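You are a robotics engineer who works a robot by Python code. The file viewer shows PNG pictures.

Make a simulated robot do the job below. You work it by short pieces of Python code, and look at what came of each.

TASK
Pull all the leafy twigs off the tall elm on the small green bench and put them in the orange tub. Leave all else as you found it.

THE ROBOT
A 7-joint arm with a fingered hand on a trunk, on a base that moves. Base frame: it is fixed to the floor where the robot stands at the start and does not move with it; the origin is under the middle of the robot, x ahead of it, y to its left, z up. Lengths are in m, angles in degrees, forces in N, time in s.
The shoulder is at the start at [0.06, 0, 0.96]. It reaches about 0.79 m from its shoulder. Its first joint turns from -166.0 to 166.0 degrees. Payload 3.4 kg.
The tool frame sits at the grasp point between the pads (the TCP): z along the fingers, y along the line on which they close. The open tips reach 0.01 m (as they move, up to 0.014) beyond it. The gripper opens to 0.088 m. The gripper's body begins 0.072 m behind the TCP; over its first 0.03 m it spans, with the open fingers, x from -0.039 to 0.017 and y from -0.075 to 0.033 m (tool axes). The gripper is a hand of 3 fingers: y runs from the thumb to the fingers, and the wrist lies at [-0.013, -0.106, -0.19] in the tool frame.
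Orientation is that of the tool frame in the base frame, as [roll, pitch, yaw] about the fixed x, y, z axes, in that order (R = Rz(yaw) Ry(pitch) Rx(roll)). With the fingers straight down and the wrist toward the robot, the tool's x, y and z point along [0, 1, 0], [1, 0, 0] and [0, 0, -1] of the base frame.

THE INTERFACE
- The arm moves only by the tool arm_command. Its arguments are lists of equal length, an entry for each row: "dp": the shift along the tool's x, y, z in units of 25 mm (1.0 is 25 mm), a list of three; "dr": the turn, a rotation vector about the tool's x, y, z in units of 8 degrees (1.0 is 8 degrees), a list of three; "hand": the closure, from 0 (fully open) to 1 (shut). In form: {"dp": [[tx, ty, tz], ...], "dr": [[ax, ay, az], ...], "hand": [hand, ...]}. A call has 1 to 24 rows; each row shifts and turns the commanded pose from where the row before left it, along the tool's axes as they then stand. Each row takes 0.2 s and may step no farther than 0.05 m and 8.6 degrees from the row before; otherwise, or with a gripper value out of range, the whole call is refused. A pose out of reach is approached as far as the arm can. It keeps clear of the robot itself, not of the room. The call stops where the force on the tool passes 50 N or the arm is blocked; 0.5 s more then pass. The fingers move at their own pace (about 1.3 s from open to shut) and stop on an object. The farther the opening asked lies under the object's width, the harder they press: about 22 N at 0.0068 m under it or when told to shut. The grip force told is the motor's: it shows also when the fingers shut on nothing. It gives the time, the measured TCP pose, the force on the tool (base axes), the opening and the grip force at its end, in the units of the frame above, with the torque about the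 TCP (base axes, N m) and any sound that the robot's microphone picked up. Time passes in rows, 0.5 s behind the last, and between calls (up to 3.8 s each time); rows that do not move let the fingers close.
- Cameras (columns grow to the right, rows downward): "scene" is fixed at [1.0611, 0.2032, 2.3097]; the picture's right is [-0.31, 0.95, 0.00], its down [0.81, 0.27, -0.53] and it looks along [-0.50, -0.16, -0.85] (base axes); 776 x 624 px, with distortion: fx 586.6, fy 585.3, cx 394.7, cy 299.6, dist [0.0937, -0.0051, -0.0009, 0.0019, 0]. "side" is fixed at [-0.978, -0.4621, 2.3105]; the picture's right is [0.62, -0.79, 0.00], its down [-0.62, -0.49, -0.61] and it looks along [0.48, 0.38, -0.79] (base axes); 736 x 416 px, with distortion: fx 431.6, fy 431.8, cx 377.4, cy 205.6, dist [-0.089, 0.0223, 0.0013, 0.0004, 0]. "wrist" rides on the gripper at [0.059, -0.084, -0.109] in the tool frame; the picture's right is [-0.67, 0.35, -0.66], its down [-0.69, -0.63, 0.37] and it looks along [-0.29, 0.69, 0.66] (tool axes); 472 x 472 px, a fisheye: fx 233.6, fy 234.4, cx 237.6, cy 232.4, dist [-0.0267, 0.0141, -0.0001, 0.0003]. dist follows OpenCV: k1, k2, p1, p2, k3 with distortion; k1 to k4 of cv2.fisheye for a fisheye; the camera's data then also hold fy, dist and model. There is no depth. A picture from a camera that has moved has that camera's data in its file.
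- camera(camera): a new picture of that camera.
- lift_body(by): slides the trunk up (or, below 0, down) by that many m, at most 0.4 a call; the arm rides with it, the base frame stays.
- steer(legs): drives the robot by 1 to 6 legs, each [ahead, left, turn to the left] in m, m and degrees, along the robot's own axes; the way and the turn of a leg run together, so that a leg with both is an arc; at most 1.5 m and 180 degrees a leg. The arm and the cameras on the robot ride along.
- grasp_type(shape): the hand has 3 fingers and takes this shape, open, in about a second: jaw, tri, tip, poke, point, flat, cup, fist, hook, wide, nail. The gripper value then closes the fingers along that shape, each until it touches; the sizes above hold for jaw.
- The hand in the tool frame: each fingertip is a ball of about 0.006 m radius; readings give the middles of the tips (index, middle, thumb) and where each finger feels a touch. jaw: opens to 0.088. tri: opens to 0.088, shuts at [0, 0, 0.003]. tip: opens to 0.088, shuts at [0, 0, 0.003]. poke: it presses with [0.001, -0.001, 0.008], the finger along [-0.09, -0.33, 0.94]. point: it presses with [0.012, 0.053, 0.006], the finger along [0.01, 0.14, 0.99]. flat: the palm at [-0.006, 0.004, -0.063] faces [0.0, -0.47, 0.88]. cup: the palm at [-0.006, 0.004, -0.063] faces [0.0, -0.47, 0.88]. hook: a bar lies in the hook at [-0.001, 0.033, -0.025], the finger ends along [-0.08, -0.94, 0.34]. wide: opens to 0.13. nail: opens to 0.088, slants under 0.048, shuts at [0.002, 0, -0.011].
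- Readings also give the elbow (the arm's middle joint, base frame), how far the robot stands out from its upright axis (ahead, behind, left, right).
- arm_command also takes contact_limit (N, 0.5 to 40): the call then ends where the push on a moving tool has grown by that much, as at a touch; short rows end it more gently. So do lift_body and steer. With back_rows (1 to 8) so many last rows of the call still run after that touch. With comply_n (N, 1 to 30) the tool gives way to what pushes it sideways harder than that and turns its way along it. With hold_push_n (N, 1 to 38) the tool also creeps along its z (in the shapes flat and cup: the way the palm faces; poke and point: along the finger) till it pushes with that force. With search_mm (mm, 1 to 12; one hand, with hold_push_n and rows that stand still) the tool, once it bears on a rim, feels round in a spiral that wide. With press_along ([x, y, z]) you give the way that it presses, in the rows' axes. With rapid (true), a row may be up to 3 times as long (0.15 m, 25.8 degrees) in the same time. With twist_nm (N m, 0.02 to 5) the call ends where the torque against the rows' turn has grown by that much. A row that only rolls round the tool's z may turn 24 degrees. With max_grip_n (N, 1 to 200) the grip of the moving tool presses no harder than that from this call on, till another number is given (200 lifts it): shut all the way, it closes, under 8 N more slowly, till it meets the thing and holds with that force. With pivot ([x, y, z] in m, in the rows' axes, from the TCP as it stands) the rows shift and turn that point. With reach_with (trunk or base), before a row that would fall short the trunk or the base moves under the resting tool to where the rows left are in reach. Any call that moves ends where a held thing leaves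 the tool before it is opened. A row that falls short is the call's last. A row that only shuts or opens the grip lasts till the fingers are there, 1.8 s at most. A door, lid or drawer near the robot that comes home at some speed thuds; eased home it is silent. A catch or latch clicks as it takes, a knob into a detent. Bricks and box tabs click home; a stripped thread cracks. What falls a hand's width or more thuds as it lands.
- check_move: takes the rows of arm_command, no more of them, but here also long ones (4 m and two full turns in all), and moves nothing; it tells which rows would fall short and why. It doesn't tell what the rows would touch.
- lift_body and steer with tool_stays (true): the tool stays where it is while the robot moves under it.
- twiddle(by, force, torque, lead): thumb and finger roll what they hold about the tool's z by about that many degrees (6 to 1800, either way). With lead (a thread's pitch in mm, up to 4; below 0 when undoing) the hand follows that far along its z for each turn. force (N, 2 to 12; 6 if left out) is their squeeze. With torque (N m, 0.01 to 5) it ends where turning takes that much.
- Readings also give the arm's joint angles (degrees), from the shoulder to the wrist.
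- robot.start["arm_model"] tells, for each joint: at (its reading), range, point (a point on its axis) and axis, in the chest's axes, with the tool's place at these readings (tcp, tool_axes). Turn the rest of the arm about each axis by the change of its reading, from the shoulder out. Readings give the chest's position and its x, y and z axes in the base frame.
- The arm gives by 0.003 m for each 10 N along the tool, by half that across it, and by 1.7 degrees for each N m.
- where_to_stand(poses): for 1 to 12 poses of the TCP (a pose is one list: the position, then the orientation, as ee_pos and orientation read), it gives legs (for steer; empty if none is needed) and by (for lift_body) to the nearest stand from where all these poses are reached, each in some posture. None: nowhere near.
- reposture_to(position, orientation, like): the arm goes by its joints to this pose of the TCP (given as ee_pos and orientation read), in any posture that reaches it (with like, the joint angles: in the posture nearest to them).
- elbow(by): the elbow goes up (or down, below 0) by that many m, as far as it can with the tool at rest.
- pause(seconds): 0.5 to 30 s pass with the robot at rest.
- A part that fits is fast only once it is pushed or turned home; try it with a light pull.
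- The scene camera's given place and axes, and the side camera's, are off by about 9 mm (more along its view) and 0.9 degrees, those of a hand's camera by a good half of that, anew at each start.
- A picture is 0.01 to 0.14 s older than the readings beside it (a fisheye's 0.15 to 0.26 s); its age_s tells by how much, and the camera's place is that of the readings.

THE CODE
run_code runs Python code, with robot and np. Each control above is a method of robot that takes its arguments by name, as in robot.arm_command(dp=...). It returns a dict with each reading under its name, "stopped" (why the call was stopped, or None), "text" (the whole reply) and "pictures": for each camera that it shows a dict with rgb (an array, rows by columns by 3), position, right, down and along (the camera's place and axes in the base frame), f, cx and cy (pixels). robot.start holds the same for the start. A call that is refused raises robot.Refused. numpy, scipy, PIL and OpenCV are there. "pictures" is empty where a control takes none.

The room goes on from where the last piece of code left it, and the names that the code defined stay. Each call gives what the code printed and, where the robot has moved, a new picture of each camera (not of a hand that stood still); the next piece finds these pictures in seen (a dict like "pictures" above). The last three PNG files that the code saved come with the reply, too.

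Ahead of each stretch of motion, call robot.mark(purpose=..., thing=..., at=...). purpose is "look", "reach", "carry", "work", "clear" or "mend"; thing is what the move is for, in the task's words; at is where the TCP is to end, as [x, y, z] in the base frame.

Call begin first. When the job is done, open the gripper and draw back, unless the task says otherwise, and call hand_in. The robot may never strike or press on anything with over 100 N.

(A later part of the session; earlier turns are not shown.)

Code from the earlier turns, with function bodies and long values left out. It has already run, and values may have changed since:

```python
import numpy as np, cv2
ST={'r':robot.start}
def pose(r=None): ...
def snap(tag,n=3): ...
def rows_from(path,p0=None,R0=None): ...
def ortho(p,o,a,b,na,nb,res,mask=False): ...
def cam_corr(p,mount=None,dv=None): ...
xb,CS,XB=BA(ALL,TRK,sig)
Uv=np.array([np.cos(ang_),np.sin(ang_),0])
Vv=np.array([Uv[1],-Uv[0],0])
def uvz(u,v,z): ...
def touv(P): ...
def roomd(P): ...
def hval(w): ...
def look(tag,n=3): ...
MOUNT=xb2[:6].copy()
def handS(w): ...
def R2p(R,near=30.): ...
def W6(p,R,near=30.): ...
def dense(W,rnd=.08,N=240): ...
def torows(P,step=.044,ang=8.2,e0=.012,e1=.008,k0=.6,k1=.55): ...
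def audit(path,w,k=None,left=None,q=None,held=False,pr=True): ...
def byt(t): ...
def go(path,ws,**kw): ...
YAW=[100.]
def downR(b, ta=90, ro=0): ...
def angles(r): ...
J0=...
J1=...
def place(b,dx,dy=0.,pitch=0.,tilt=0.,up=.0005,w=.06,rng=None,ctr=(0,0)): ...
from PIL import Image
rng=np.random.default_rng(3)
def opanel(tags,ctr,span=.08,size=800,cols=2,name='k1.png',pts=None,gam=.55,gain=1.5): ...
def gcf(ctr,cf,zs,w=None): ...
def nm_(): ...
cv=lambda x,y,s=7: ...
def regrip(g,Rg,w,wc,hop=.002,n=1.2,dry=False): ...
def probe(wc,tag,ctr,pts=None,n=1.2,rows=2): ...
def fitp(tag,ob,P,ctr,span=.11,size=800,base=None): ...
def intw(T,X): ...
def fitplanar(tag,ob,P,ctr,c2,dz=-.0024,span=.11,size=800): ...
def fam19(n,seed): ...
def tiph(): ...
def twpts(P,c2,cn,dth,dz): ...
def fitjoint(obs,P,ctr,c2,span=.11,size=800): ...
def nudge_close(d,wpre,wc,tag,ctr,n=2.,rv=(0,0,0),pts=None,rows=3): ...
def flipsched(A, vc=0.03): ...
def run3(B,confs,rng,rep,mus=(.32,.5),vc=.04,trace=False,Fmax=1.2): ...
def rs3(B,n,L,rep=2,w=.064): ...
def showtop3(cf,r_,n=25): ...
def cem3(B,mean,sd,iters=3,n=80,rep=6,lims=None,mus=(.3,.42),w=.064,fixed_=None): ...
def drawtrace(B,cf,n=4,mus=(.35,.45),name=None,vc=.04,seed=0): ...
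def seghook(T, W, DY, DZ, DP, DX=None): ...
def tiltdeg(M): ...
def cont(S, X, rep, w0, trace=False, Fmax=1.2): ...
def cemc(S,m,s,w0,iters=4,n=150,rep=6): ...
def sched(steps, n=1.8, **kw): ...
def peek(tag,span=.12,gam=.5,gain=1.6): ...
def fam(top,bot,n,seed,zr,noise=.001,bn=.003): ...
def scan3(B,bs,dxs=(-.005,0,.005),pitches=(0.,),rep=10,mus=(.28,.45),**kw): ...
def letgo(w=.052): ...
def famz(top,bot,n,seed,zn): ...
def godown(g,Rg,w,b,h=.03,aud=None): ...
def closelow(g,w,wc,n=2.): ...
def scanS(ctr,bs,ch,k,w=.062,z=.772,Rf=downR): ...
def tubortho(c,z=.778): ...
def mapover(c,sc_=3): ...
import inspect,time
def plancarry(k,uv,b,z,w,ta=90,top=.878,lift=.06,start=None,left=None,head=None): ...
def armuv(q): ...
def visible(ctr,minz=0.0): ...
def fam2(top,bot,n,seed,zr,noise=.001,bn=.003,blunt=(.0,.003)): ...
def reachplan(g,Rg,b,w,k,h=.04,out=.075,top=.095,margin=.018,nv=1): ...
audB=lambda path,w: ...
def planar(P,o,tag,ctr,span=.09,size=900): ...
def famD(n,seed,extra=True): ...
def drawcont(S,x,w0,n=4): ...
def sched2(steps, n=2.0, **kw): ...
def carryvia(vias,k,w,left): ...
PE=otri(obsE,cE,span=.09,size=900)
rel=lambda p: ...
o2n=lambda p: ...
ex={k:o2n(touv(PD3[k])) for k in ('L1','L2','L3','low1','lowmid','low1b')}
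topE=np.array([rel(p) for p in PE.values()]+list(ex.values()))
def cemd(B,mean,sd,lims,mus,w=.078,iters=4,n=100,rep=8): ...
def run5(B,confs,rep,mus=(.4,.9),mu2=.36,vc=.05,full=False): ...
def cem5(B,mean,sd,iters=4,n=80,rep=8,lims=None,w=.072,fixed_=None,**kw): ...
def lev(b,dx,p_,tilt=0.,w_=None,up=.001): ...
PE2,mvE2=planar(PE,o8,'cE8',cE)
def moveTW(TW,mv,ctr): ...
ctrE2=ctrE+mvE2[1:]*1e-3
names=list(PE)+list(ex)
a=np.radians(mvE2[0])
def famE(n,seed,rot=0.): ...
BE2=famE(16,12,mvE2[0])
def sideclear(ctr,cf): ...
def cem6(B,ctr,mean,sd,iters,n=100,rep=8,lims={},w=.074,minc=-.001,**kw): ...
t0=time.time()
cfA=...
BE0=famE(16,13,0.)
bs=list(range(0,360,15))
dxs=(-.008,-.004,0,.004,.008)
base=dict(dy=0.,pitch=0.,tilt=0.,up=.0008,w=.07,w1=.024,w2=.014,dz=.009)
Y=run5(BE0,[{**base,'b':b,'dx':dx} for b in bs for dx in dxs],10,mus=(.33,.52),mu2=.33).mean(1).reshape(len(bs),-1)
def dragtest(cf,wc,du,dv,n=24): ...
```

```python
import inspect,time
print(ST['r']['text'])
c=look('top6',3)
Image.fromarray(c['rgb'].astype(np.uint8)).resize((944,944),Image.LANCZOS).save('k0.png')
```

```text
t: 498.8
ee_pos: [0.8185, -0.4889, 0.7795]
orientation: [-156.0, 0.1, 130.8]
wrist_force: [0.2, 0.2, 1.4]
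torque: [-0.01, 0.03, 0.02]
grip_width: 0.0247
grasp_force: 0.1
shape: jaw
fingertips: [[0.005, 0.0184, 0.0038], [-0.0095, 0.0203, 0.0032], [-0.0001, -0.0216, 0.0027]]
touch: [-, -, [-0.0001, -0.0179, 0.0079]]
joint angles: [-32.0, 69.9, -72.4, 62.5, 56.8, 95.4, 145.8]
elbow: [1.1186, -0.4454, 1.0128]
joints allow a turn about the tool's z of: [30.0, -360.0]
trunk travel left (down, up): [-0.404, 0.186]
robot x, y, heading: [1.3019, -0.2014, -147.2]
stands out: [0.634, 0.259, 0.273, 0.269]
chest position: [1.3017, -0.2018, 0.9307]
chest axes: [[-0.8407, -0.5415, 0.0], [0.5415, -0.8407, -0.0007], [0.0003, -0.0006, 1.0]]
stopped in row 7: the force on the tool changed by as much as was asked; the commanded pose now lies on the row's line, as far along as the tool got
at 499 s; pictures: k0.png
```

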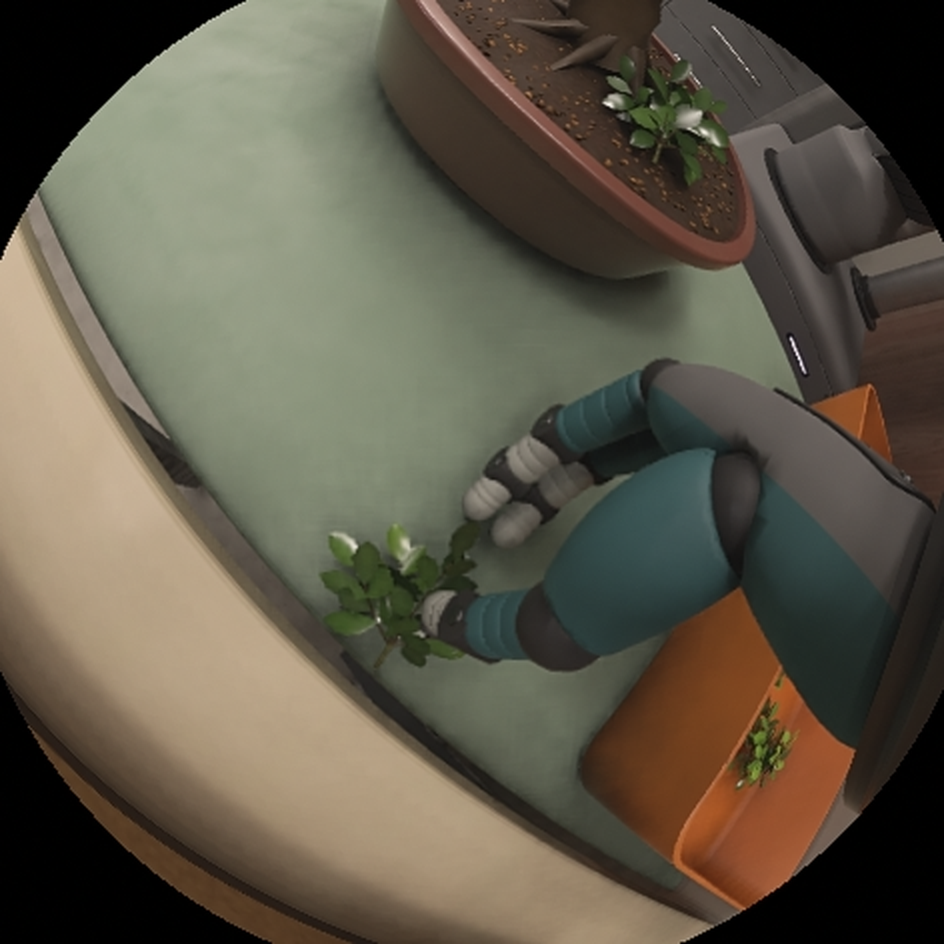

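```python
t,R=pose(); print(touv(t),YAW,tiph())
cfD=dict(b=100,dx=.002,dy=0.,pitch=0.,tilt=0.,up=.0015,w=.074)
print(ctrE2,{k:(touv(p)*1000).round(1).tolist() for k,p in PE2.items()})
g,Rg=gcf(ctrE2,cfD,.761); print(touv(g),sideclear(ctrE2,cfD))
for bb in (90,95,100,105):
  for dx in (-.004,0,.004):
    dragtest(dict(cfD,b=bb,dx=dx),.036,.055,.012)
```

```text
[0.0468 0.2844 0.7795] [np.float64(-139.09973211357226)] [768.5 768.3 785.8]
[0.0287 0.2842] {'L2': [39.8, 295.9, 770.3], 'big': [-0.3, 269.4, 767.2], 'big2': [7.6, 259.4, 766.7], 'bl': [38.3, 286.2, 786.3], 'hub': [9.9, 290.1, 767.3], 'low1': [37.1, 264.9, 766.5], 'm1': [29.7, 271.3, 786.1], 'rear': [12.3, 305.5, 761.9], 'rear2': [23.7, 312.4, 765.9], 'stalk': [1.4, 293.9, 762.1], 'up2': [40.5, 304.3, 783.0], 'up3': [45.8, 283.3, 773.9], 'up4': [42.3, 271.4, 797.1], 'uptip': [32.5, 315.9, 777.4], 'wh2': [21.7, 259.6, 780.2], 'white': [17.0, 252.1, 770.8], 'yl': [31.6, 288.0, 779.8]}
[0.0267 0.2838 0.7721] 0.010505282866876388
{'b': 90, 'dx': -0.004, 'dy': 0.0, 'pitch': 0.0, 'tilt': 0.0, 'up': 0.0015, 'w': 0.074} 0.036 side 18 du [-14. -11.   6.] dv [-6.  4.  9.] yaw [-34.   5.  14.] tilt [2. 9.]
{'b': 90, 'dx': 0, 'dy': 0.0, 'pitch': 0.0, 'tilt': 0.0, 'up': 0.0015, 'w': 0.074} 0.036 side 14 du [-11.  52.  60.] dv [ 3. 10. 14.] yaw [-32. -10.  12.] tilt [ 1. 36.]
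{'b': 90, 'dx': 0.004, 'dy': 0.0, 'pitch': 0.0, 'tilt': 0.0, 'up': 0.0015, 'w': 0.074} 0.036 side 10 du [49. 60. 64.] dv [10. 13. 16.] yaw [-38. -20.  -4.] tilt [ 4. 34.]
{'b': 95, 'dx': -0.004, 'dy': 0.0, 'pitch': 0.0, 'tilt': 0.0, 'up': 0.0015, 'w': 0.074} 0.036 side 19 du [-11.  -8.  55.] dv [-4.  5. 11.] yaw [-15.   6.  12.] tilt [2. 6.]
{'b': 95, 'dx': 0, 'dy': 0.0, 'pitch': 0.0, 'tilt': 0.0, 'up': 0.0015, 'w': 0.074} 0.036 side 15 du [-13.  54.  61.] dv [ 1. 11. 14.] yaw [-31. -19.  -3.] tilt [2. 8.]
{'b': 95, 'dx': 0.004, 'dy': 0.0, 'pitch': 0.0, 'tilt': 0.0, 'up': 0.0015, 'w': 0.074} 0.036 side 11 du [51. 60. 64.] dv [ 9. 13. 17.] yaw [-40. -19. -10.] tilt [ 4. 25.]
{'b': 100, 'dx': -0.004, 'dy': 0.0, 'pitch': 0.0, 'tilt': 0.0, 'up': 0.0015, 'w': 0.074} 0.036 side 16 du [-10.  54.  60.] dv [-6.  8. 14.] yaw [-24.  -8.  19.] tilt [2. 4.]
{'b': 100, 'dx': 0, 'dy': 0.0, 'pitch': 0.0, 'tilt': 0.0, 'up': 0.0015, 'w': 0.074} 0.036 side 12 du [52. 59. 62.] dv [ 9. 12. 15.] yaw [-24. -17.  -3.] tilt [2. 5.]
{'b': 100, 'dx': 0.004, 'dy': 0.0, 'pitch': 0.0, 'tilt': 0.0, 'up': 0.0015, 'w': 0.074} 0.036 side 9 du [54. 60. 62.] dv [ 9. 14. 16.] yaw [-33. -18. -10.] tilt [ 3. 23.]
{'b': 105, 'dx': -0.004, 'dy': 0.0, 'pitch': 0.0, 'tilt': 0.0, 'up': 0.0015, 'w': 0.074} 0.036 side 13 du [-10.  -6.  55.] dv [-8. -5. 12.] yaw [-31. -22.  -1.] tilt [2. 5.]
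{'b': 105, 'dx': 0, 'dy': 0.0, 'pitch': 0.0, 'tilt': 0.0, 'up': 0.0015, 'w': 0.074} 0.036 side 10 du [51. 58. 60.] dv [ 8. 12. 15.] yaw [-23.  -9.  -2.] tilt [2. 5.]
{'b': 105, 'dx': 0.004, 'dy': 0.0, 'pitch': 0.0, 'tilt': 0.0, 'up': 0.0015, 'w': 0.074} 0.036 side 6 du [55. 58. 60.] dv [ 9. 14. 17.] yaw [-25. -11.  -2.] tilt [ 2. 21.]
at 499 s; pictures: none, as the robot has not moved
```

```python
t,R=pose(); wg=W6(g,Rg,32.9-100)
W=[W6(t,R,YAW[0]), W6(uvz(.044,.285,.805),downR(168,68),32.9-168), W6(uvz(.036,.284,.822),downR(135,82),32.9-135), wg+np.r_[0,0,.042,0,0,0], wg+np.r_[0,0,.0015,0,0,0]]
path=torows(dense(W,rnd=.012),step=.02,e0=.006,e1=.004)
bs=np.array([32.9-R2p(R_,-100)[0] for _,R_ in path]); ws=np.interp(bs,[112,165],[.074,.025])
o=audit(path,ws,6,left=[16]); 
for (p,R_),b_,w_,c_ in zip(path,bs,ws,o[0]):
    J=(J0+(J1-J0)*w_/.088).reshape(9,3)@R_.T+p
    print(touv(p).round(3),round(b_),round(w_,3),c_.round(3),touv(J[[0,3,6]]).round(3).tolist())
dp,dr=rows_from(path); print(robot.check_move(dp=dp,dr=dr,hand=[hval(x) for x in ws])['text'][:200])
```

```text
rows 14 clear wood/leaf/room [0.077 0.081 0.003] at [ 1  0 13] ikerr 0.0001 jump 8 margin 10 [-39.  75. -72.  57.  31.  82.  90.]
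[0.046 0.285 0.787] 171 0.025 [0.081 0.081 0.009] [[0.061, 0.277, 0.777], [0.063, 0.291, 0.777], [0.028, 0.288, 0.792]]
[0.044 0.285 0.8  ] 167 0.025 [0.077 0.083 0.02 ] [[0.058, 0.276, 0.791], [0.062, 0.29, 0.79], [0.026, 0.289, 0.805]]
[0.042 0.285 0.809] 160 0.03 [0.078 0.084 0.019] [[0.058, 0.273, 0.799], [0.063, 0.286, 0.799], [0.022, 0.292, 0.813]]
[0.04  0.285 0.813] 152 0.037 [0.081 0.084 0.018] [[0.058, 0.269, 0.803], [0.064, 0.282, 0.803], [0.019, 0.296, 0.817]]
[0.038 0.284 0.817] 145 0.043 [0.086 0.085 0.018] [[0.057, 0.265, 0.807], [0.065, 0.276, 0.807], [0.016, 0.3, 0.82]]
[0.037 0.284 0.819] 138 0.05 [0.092 0.085 0.018] [[0.055, 0.26, 0.811], [0.065, 0.27, 0.81], [0.014, 0.305, 0.822]]
[0.035 0.284 0.82 ] 130 0.057 [0.096 0.087 0.018] [[0.052, 0.255, 0.812], [0.063, 0.264, 0.812], [0.012, 0.311, 0.822]]
[0.033 0.284 0.819] 122 0.064 [0.1   0.09  0.017] [[0.048, 0.249, 0.812], [0.06, 0.257, 0.812], [0.012, 0.316, 0.821]]
[0.031 0.284 0.817] 115 0.071 [0.1   0.094 0.015] [[0.043, 0.244, 0.811], [0.056, 0.25, 0.811], [0.013, 0.322, 0.818]]
[0.029 0.284 0.814] 107 0.074 [0.1   0.1   0.014] [[0.036, 0.241, 0.809], [0.05, 0.245, 0.809], [0.016, 0.325, 0.814]]
[0.027 0.284 0.8  ] 101 0.074 [0.1   0.1   0.013] [[0.03, 0.241, 0.797], [0.044, 0.243, 0.797], [0.019, 0.326, 0.797]]
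[0.027 0.284 0.786] 100 0.074 [0.1   0.1   0.012] [[0.029, 0.241, 0.783], [0.043, 0.243, 0.783], [0.019, 0.326, 0.784]]
[0.027 0.284 0.778] 100 0.074 [0.1   0.1   0.007] [[0.029, 0.241, 0.775], [0.043, 0.243, 0.775], [0.019, 0.326, 0.776]]
[0.027 0.284 0.774] 100 0.074 [0.1   0.1   0.003] [[0.029, 0.241, 0.771], [0.043, 0.243, 0.771], [0.019, 0.326, 0.771]]
every row is in reach
fingertips at the last pose, as now bent (base frame): [[0.79, -0.485, 0.77], [0.802, -0.478, 0.771], [0.81, -0.52, 0.771]]
at 499 s; pictures: scene, wrist, side
```

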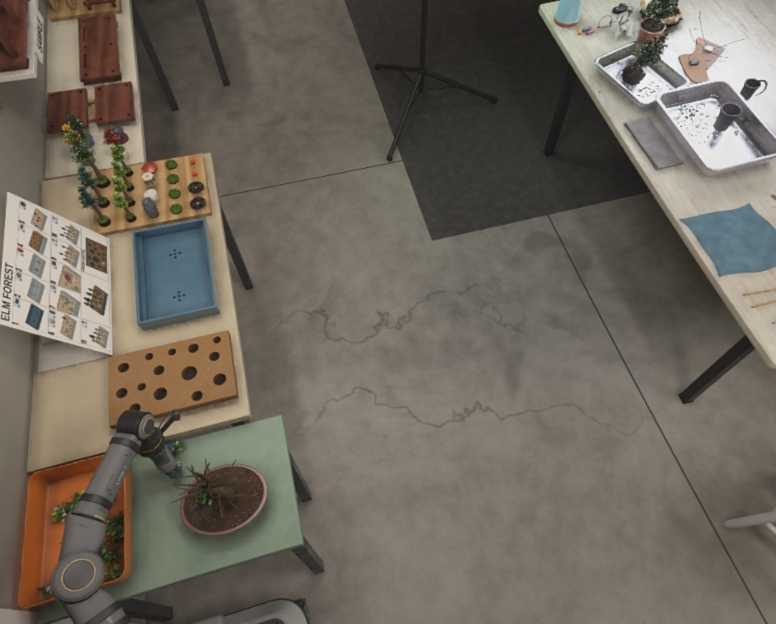

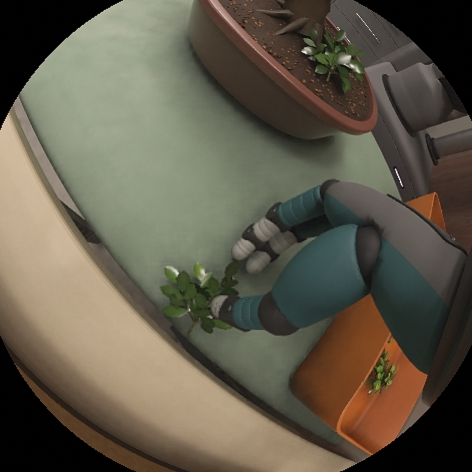

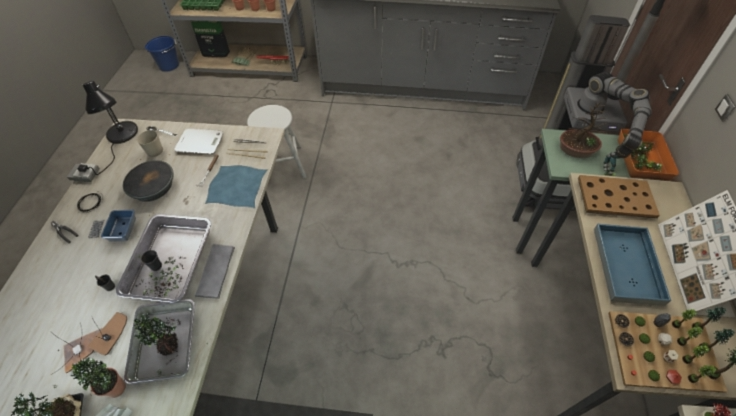

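```python
robot.mark(purpose='mend',thing='fallen leafy twig',at=g.tolist())
r=go(path[:10],list(ws[:10]),max_grip_n=20); YAW[0]=32.9-bs[9]
c=look('ab6h',3)
opanel(['ab6h'],uvz(*ctrE2,.77),.09,900,1,name='k1.png',pts=PE2)
```

```text
go: t 501.3 None err mm [ 1.5 -1.1  0.5] deg 0.3 w 0.0737 grip 0.1 q [-36.  74. -77.  52.  34.  91.  92.] [] {}
at 501 s; pictures: scene, wrist, side, k1.png
```

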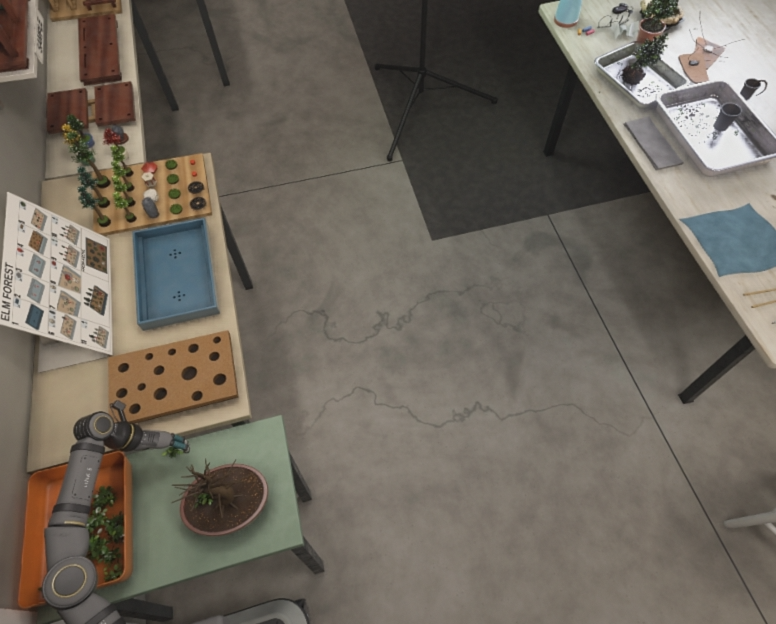

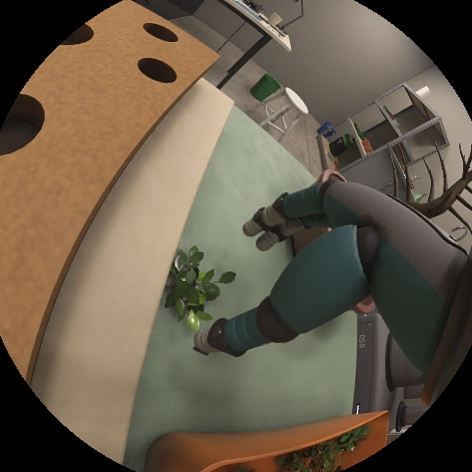

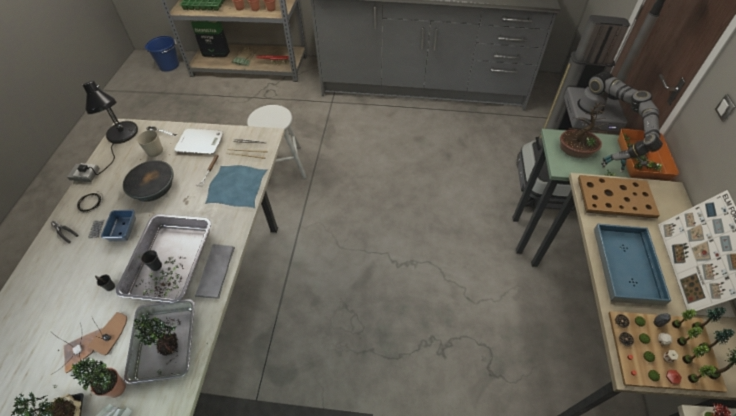

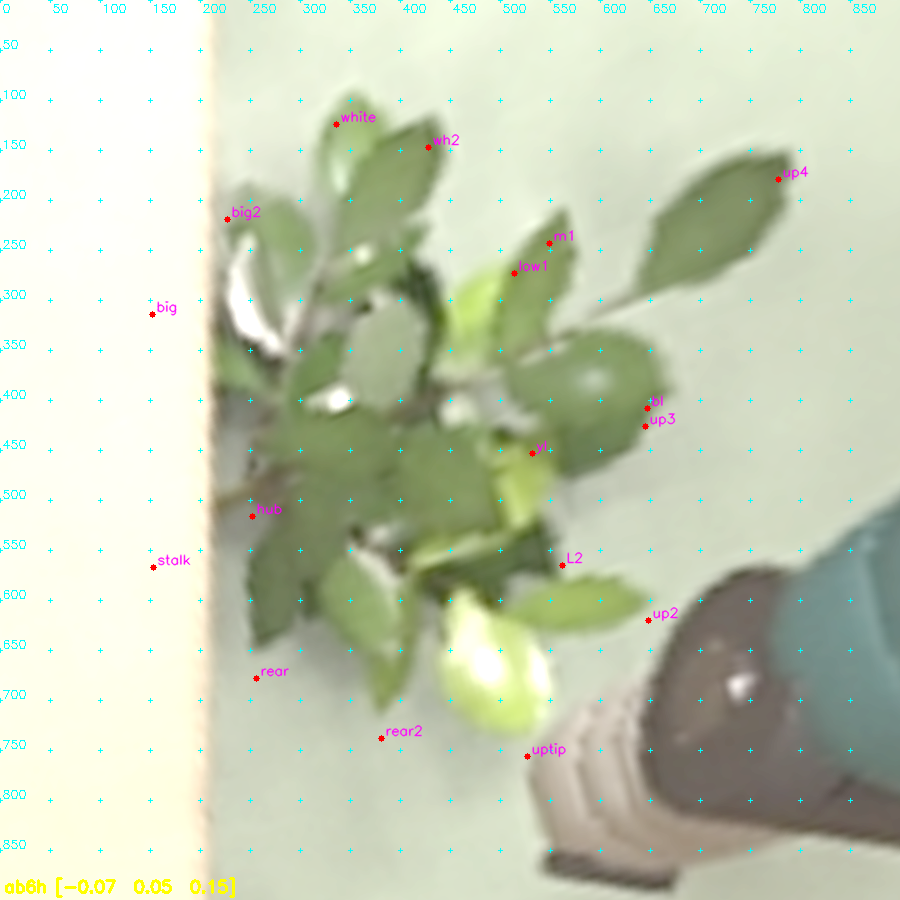

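```python
ctrE3=np.array(ctrE2)+[.0005,-.002]
g,Rg=gcf(ctrE3,dict(cfD,dx=.0025),.761)
r=godown(g,Rg,.074,100,h=.024,aud=lambda path,w:audit(path,w,6,left=[16]))
if r and not r['stopped']:
    r=closelow(g,.074,.040,2.5)
    c=look('pin6h',3); opanel(['pin6h'],uvz(*ctrE2,.77),.09,900,1,name='k1.png',pts=PE2)
```

```text
rows 4 clear wood/leaf/room [0.1   0.1   0.003] at [0 0 3] ikerr 0.0001 jump 4 margin 28 [-39.  77. -76.  57.  35.  83.  88.]
go: t 503.4 None err mm [-1.9 -0.8  0.2] deg 0.4 w 0.0737 grip 0.1 q [-39.  77. -75.  57.  34.  82.  89.] [] {}
tips [770.7 770.7 770.9] None
w 0.0469 grip 2.3 F [0.11, 0.02, 0.08] z 0.7729
   index {'p': [6.7, 24.0, 4.3], 'lat': 19, 'down': 27}
   middle None
   thumb {'p': [-1.7, -26.9, 5.0], 'lat': -24, 'down': 28}
[[0.0055, 0.0273, 0.0026], [-0.0091, 0.0268, 0.0027], [0.0004, -0.0315, 0.0025]] 505.7 None tips [770.3 770.2 770.4]
at 506 s; pictures: scene, wrist, side, k1.png
```

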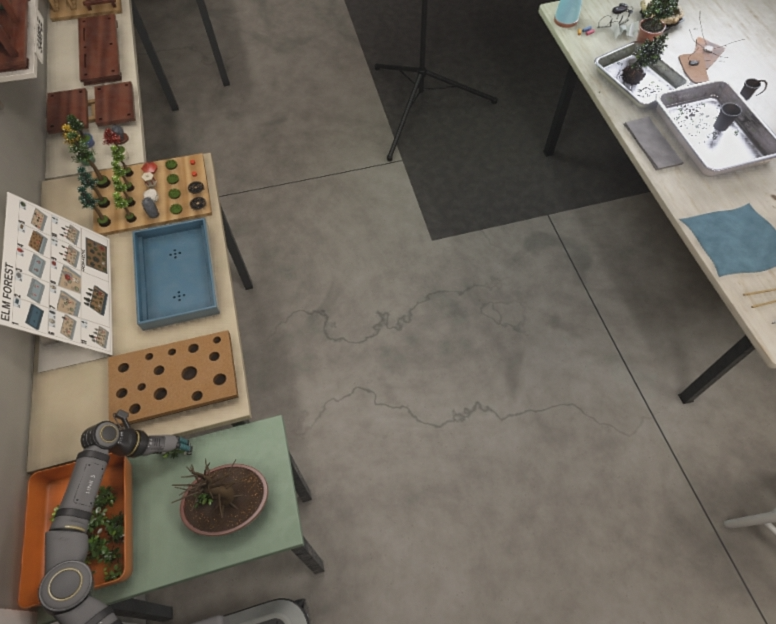

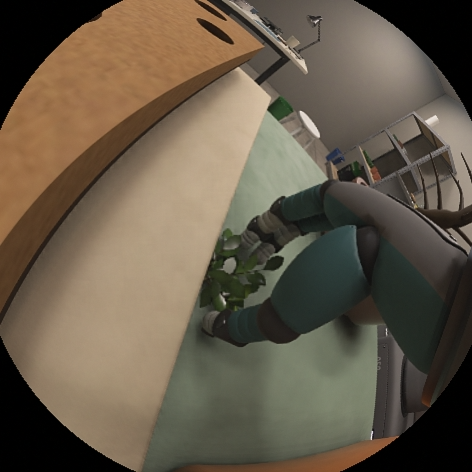

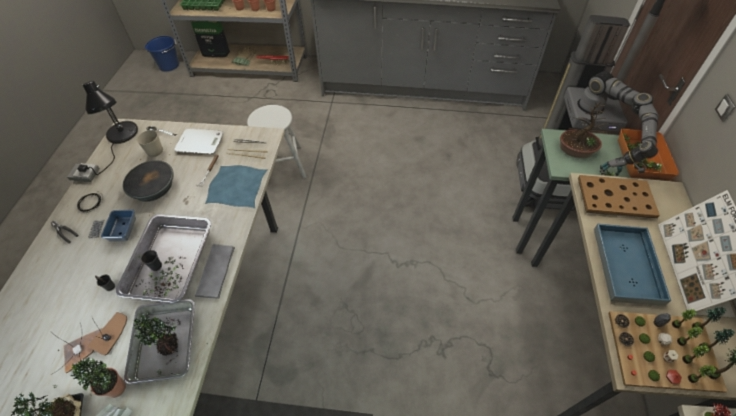

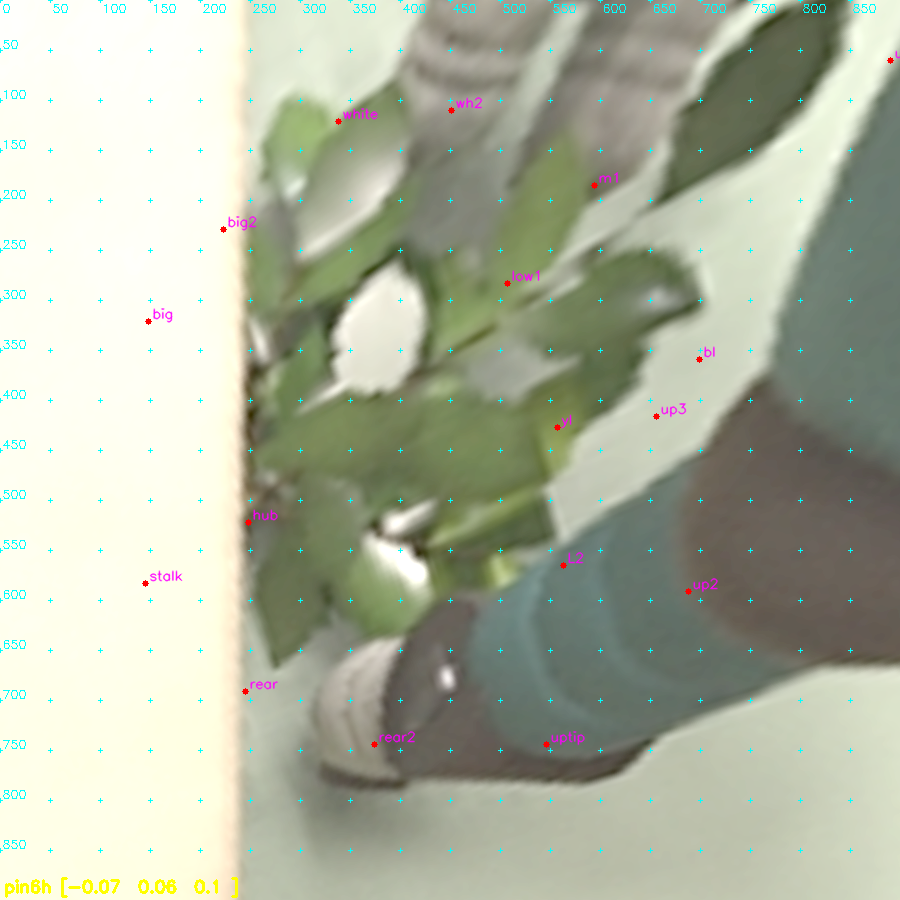

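```python
import linecache,re
hits=[]
for k,v in list(linecache.cache.items()):
    try: src=''.join(v[2])
    except Exception: continue
    if 'grasp_type' in src or "nail" in src:
        if 'site-packages' in k or 'lib/python' in k: continue
        hits.append(k); 
        for l in src.splitlines():
            if 'grasp_type' in l or 'nail' in l: print(k,l[:220])
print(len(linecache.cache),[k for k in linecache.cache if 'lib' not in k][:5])
print([c.get('tag') for c in CS])
```

```text
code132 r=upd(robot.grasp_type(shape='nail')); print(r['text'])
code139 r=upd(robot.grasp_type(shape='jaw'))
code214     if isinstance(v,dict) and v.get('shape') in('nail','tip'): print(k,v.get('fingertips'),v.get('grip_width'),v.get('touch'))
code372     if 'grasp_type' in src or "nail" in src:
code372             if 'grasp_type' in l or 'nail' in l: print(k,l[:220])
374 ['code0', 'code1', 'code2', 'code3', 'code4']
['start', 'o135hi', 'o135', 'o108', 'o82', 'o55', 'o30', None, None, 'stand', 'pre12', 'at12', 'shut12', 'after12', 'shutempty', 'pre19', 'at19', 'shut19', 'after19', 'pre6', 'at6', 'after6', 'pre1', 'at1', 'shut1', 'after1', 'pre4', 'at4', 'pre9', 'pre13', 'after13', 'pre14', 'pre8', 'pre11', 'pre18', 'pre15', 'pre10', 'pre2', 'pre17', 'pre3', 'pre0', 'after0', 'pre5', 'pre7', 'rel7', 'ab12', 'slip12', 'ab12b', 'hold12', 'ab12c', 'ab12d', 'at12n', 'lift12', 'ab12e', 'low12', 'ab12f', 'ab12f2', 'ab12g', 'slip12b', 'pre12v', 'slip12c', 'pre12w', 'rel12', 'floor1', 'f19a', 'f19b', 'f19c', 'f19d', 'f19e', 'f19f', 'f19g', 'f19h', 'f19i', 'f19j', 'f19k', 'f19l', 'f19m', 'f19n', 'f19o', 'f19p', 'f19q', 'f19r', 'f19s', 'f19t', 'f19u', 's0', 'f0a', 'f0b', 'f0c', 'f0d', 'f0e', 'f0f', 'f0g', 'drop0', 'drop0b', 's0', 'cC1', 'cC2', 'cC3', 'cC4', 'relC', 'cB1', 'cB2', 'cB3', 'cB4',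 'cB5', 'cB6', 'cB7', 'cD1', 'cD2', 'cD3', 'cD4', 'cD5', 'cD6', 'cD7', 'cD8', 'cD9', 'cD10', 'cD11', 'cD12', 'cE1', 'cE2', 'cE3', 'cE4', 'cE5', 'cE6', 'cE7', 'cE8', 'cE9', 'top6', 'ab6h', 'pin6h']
at 506 s; pictures: none, as the robot has not moved
```

```python
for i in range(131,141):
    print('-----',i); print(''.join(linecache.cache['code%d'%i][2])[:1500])
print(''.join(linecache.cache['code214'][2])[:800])
ims=[cv2.resize(byt(t_)['rgb'].astype(np.uint8),(800,800),interpolation=cv2.INTER_CUBIC) for t_ in ('ab12d','at12n','lift12','ab12e')]
Image.fromarray(np.vstack([np.hstack(ims[:2]),np.hstack(ims[2:])])).save('k2.png')
```

```text
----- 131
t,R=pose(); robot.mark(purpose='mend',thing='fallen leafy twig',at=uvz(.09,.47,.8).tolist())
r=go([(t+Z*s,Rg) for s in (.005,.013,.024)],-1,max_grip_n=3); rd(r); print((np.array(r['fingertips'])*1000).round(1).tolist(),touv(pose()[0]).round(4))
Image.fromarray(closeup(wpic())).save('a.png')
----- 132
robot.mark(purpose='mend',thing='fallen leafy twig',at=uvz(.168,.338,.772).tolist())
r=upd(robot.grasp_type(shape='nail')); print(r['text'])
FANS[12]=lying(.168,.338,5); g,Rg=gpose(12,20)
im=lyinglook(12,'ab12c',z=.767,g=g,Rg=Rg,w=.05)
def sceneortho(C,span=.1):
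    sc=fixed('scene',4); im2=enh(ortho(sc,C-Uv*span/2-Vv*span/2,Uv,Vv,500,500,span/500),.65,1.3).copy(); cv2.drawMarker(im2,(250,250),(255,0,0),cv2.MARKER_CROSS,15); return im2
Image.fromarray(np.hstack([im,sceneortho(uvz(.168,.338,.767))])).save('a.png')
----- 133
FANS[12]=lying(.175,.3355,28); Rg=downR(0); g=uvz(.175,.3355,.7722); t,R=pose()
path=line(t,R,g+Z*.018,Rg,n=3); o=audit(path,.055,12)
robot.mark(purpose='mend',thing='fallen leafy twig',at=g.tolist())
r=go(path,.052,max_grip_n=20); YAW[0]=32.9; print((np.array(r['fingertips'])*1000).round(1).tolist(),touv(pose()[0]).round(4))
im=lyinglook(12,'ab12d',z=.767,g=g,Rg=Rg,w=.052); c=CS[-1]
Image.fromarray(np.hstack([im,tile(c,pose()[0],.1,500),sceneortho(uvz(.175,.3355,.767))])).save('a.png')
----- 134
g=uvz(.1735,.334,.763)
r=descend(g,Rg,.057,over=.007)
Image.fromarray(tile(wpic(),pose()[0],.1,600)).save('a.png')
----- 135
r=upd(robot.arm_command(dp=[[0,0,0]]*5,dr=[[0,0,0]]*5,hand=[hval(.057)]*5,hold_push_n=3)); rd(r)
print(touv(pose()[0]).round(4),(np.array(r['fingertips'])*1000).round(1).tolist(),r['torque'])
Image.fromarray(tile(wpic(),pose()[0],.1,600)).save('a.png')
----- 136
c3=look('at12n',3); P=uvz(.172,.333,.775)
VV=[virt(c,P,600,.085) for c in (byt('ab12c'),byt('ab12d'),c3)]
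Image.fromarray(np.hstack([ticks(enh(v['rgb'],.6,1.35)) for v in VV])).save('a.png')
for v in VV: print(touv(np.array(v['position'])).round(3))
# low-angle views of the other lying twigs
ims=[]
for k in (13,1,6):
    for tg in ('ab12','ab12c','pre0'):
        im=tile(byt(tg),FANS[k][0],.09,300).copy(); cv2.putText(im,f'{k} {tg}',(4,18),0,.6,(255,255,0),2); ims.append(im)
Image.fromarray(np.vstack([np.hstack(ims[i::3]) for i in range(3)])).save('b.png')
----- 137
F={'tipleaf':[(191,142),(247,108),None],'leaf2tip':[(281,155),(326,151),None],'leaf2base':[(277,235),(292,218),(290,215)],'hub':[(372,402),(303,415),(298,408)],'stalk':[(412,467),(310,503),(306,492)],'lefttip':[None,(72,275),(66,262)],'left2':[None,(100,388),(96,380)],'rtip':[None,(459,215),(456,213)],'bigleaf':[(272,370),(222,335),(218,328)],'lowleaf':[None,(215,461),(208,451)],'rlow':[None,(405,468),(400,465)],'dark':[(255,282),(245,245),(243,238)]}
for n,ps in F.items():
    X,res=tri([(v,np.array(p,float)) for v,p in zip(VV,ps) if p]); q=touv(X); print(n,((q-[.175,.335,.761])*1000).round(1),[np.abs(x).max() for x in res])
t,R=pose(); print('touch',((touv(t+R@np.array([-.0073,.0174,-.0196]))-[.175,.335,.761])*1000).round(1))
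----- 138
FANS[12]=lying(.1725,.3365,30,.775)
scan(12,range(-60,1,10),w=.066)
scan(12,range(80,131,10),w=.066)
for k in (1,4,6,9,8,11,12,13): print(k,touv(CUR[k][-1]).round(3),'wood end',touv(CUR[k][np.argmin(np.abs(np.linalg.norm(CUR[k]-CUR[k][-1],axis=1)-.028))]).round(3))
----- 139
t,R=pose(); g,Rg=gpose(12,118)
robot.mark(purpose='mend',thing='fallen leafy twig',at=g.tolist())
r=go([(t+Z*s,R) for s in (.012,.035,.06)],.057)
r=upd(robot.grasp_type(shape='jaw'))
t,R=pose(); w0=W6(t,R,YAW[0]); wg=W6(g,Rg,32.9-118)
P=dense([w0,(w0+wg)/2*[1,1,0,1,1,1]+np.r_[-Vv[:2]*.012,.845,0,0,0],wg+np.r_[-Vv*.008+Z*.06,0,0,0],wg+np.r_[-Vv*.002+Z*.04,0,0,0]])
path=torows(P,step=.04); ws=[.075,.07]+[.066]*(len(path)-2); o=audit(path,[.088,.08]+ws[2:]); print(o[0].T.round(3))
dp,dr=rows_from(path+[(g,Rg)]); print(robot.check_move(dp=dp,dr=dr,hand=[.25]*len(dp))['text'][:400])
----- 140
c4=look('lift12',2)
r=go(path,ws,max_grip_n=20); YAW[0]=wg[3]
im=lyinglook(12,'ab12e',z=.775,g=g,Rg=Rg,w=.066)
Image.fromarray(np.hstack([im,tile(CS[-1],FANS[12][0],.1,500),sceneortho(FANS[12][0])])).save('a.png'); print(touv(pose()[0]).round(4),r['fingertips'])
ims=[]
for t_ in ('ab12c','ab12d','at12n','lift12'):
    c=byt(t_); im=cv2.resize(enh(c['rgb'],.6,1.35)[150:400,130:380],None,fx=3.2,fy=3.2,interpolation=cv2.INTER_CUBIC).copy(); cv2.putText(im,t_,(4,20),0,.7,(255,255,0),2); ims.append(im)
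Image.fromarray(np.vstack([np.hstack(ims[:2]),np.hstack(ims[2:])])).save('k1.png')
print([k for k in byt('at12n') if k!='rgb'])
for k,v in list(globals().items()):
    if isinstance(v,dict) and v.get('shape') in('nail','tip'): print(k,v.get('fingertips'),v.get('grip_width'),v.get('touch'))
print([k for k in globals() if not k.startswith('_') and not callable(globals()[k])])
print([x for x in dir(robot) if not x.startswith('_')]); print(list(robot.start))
at 506 s; pictures: k2.png
```

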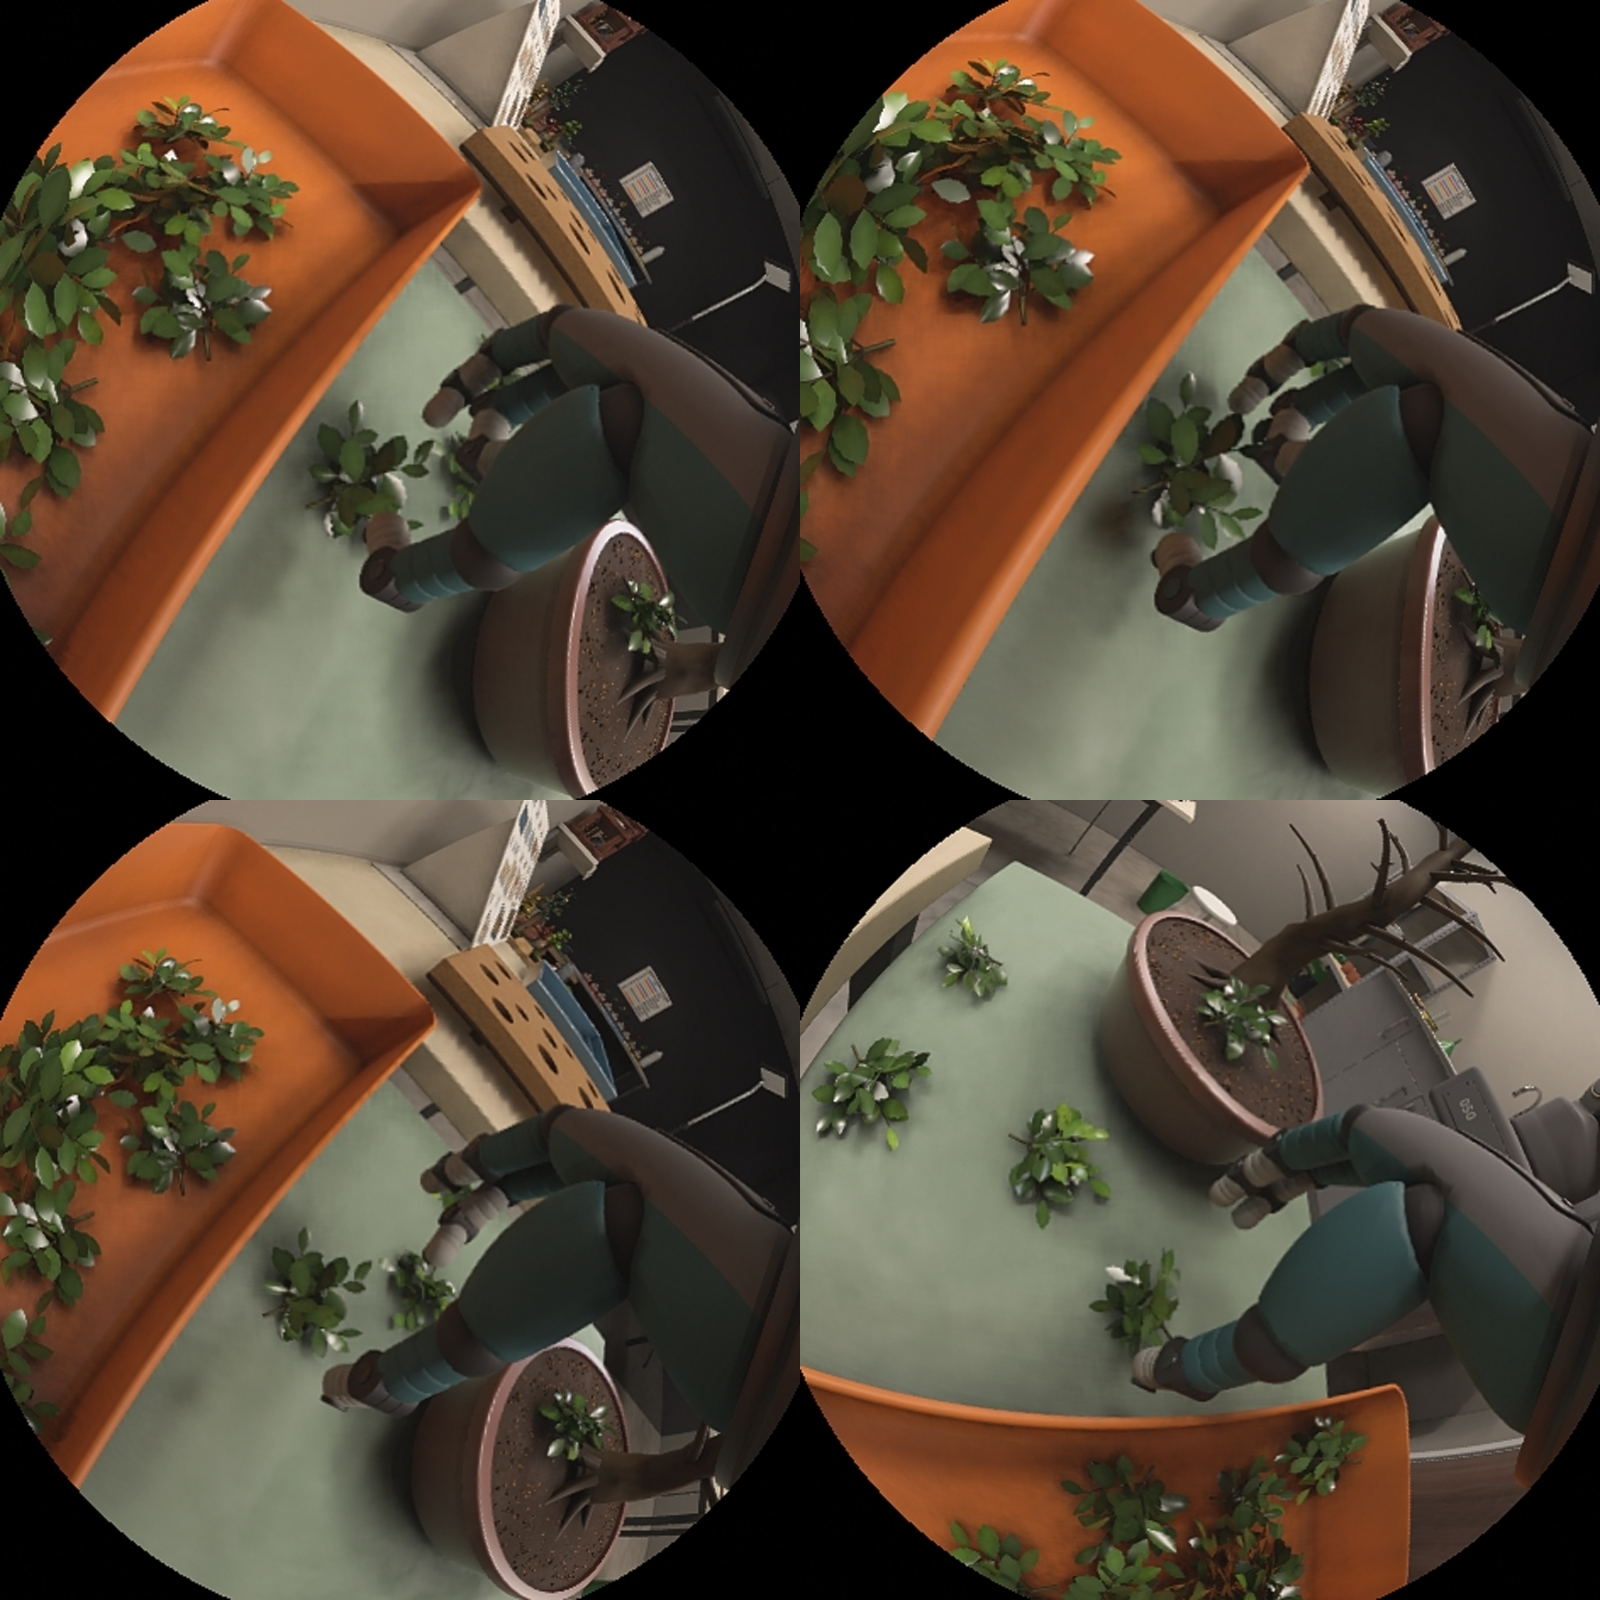

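```python
t,R=pose(); print(touv(t),YAW)
e=t+Uv*.060+Vv*.016; we=W6(e,downR(124),32.9-124)
W=[W6(t,R,YAW[0]),W6(t+Uv*.018+Vv*.003,downR(102),32.9-102),we]
path=torows(dense(W,rnd=.01),step=.008,ang=4.,e0=.002,e1=.003)
o=audit(path,.047,6,left=[16]); print(o[0].T.round(3))
dp,dr=rows_from(path); cm=robot.check_move(dp=dp,dr=dr,hand=[hval(.04)]*len(dp)); print(cm['text'][:100])
if 'every row' in cm['text'] and o[0][:,0].min()>.01:
    robot.mark(purpose='mend',thing='fallen leafy twig',at=e.tolist())
    r=go(path+[path[-1]],.040,max_grip_n=2.5); YAW[0]=we[3]; angles(r); print(tiph())
    c=look('drag6',3); opanel(['drag6'],uvz(.088,.299,.77),.09,900,1,name='k1.png')
```

```text
[0.0271 0.2812 0.7729] [np.float64(-67.0992132957501)]
rows 10 clear wood/leaf/room [0.08  0.064 0.002] at [9 9 5] ikerr 0.0002 jump 3 margin 21 [-44.  76. -76.  66.  35.  94. 106.]
[[0.1   0.1   0.1   0.1   0.1   0.096 0.09  0.086 0.082 0.08 ]
 [0.1   0.1   0.098 0.091 0.084 0.078 0.072 0.068 0.065 0.064]
 [0.002 0.002 0.002 0.002 0.002 0.002 0.002 0.002 0.002 0.002]]
every row is in reach
fingertips at the last pose, as now bent (base frame): [[0.855, -0.449, 0.769]
go: t 508.3 None err mm [-0.8  1.4  0. ] deg 0.2 w 0.0406 grip 1.8 q [-44.  76. -76.  66.  36.  94. 106.] [] {'touch': [[0.0049, 0.0213, 0.004], None, [-0.0007, -0.0249, 0.005]]}
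w 0.0406 grip 1.8 F None z 0.7729
   index {'p': [4.9, 21.3, 4.0], 'lat': -6, 'down': 2}
   middle None
   thumb {'p': [-0.7, -24.9, 5.0], 'lat': -5, 'down': 33}
[769.1 769.9 770.6]
at 508 s; pictures: scene, wrist, side, k1.png
```

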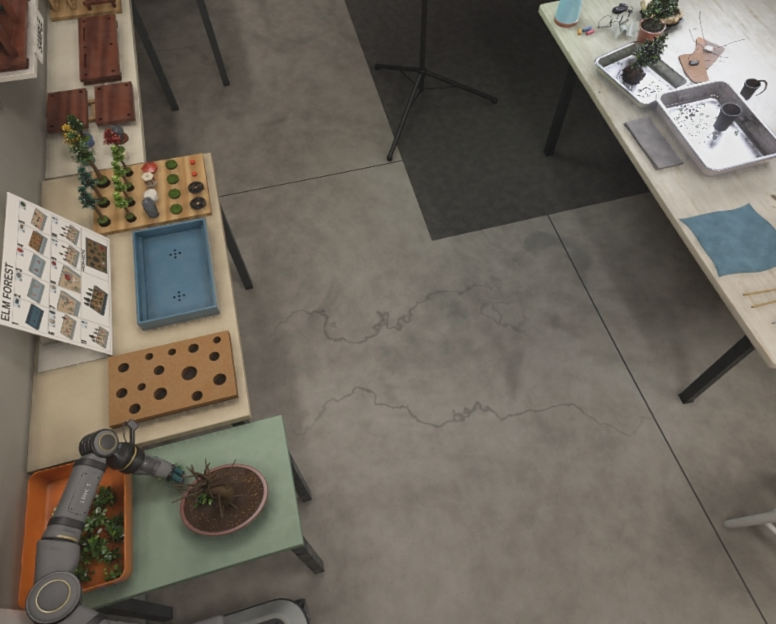

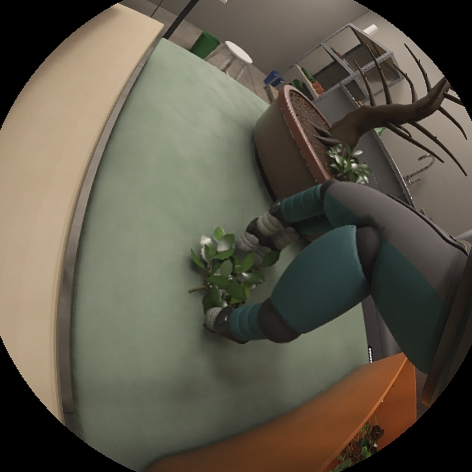

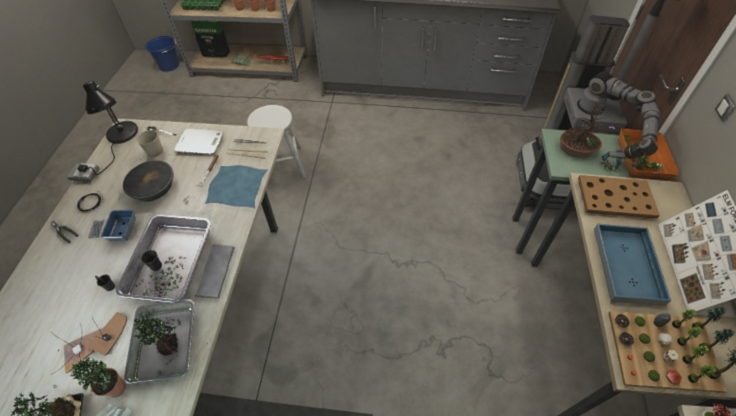

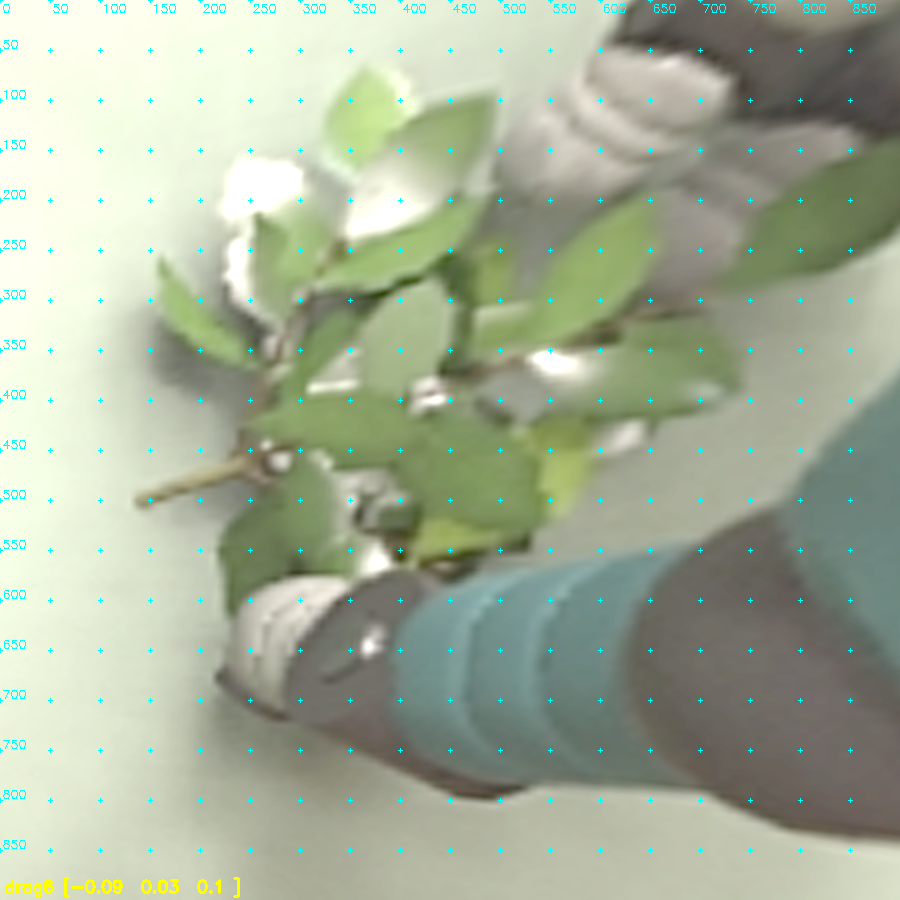

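```python
def toolview(c,x0=0.,span=.11,size=900,cy=0.,cz=-.015):
    # back-project the picture on the tool plane x=x0
    MR=np.array([c['right'],c['down'],c['along']]).T
    return c
print([k for k in byt('at12n') if k!='rgb'])
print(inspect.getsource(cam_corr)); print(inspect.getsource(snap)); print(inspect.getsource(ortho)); print(MOUNT)
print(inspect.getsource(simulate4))
```

```text
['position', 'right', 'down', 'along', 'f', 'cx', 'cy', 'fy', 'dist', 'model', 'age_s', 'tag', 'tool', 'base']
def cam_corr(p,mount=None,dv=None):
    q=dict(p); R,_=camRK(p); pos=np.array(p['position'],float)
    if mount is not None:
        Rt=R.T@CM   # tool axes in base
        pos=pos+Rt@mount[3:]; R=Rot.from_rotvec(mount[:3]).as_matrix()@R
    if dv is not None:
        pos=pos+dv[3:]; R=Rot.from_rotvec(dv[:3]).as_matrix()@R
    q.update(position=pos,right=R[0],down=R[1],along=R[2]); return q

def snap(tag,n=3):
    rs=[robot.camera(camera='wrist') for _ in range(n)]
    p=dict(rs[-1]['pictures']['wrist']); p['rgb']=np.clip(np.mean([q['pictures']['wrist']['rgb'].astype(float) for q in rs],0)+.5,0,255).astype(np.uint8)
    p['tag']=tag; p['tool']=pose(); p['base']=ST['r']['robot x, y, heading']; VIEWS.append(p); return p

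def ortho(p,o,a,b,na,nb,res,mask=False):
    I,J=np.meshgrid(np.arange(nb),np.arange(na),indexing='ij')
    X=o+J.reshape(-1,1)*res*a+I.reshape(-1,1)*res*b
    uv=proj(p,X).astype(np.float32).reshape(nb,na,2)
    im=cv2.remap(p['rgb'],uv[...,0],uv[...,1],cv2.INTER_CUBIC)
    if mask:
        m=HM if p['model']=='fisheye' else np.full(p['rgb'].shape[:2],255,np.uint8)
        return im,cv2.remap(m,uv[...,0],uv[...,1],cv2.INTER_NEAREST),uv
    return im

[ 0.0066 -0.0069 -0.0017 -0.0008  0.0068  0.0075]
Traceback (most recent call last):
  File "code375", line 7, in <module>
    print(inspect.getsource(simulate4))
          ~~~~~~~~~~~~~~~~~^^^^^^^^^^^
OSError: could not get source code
at 508 s; pictures: none, as the robot has not moved
```

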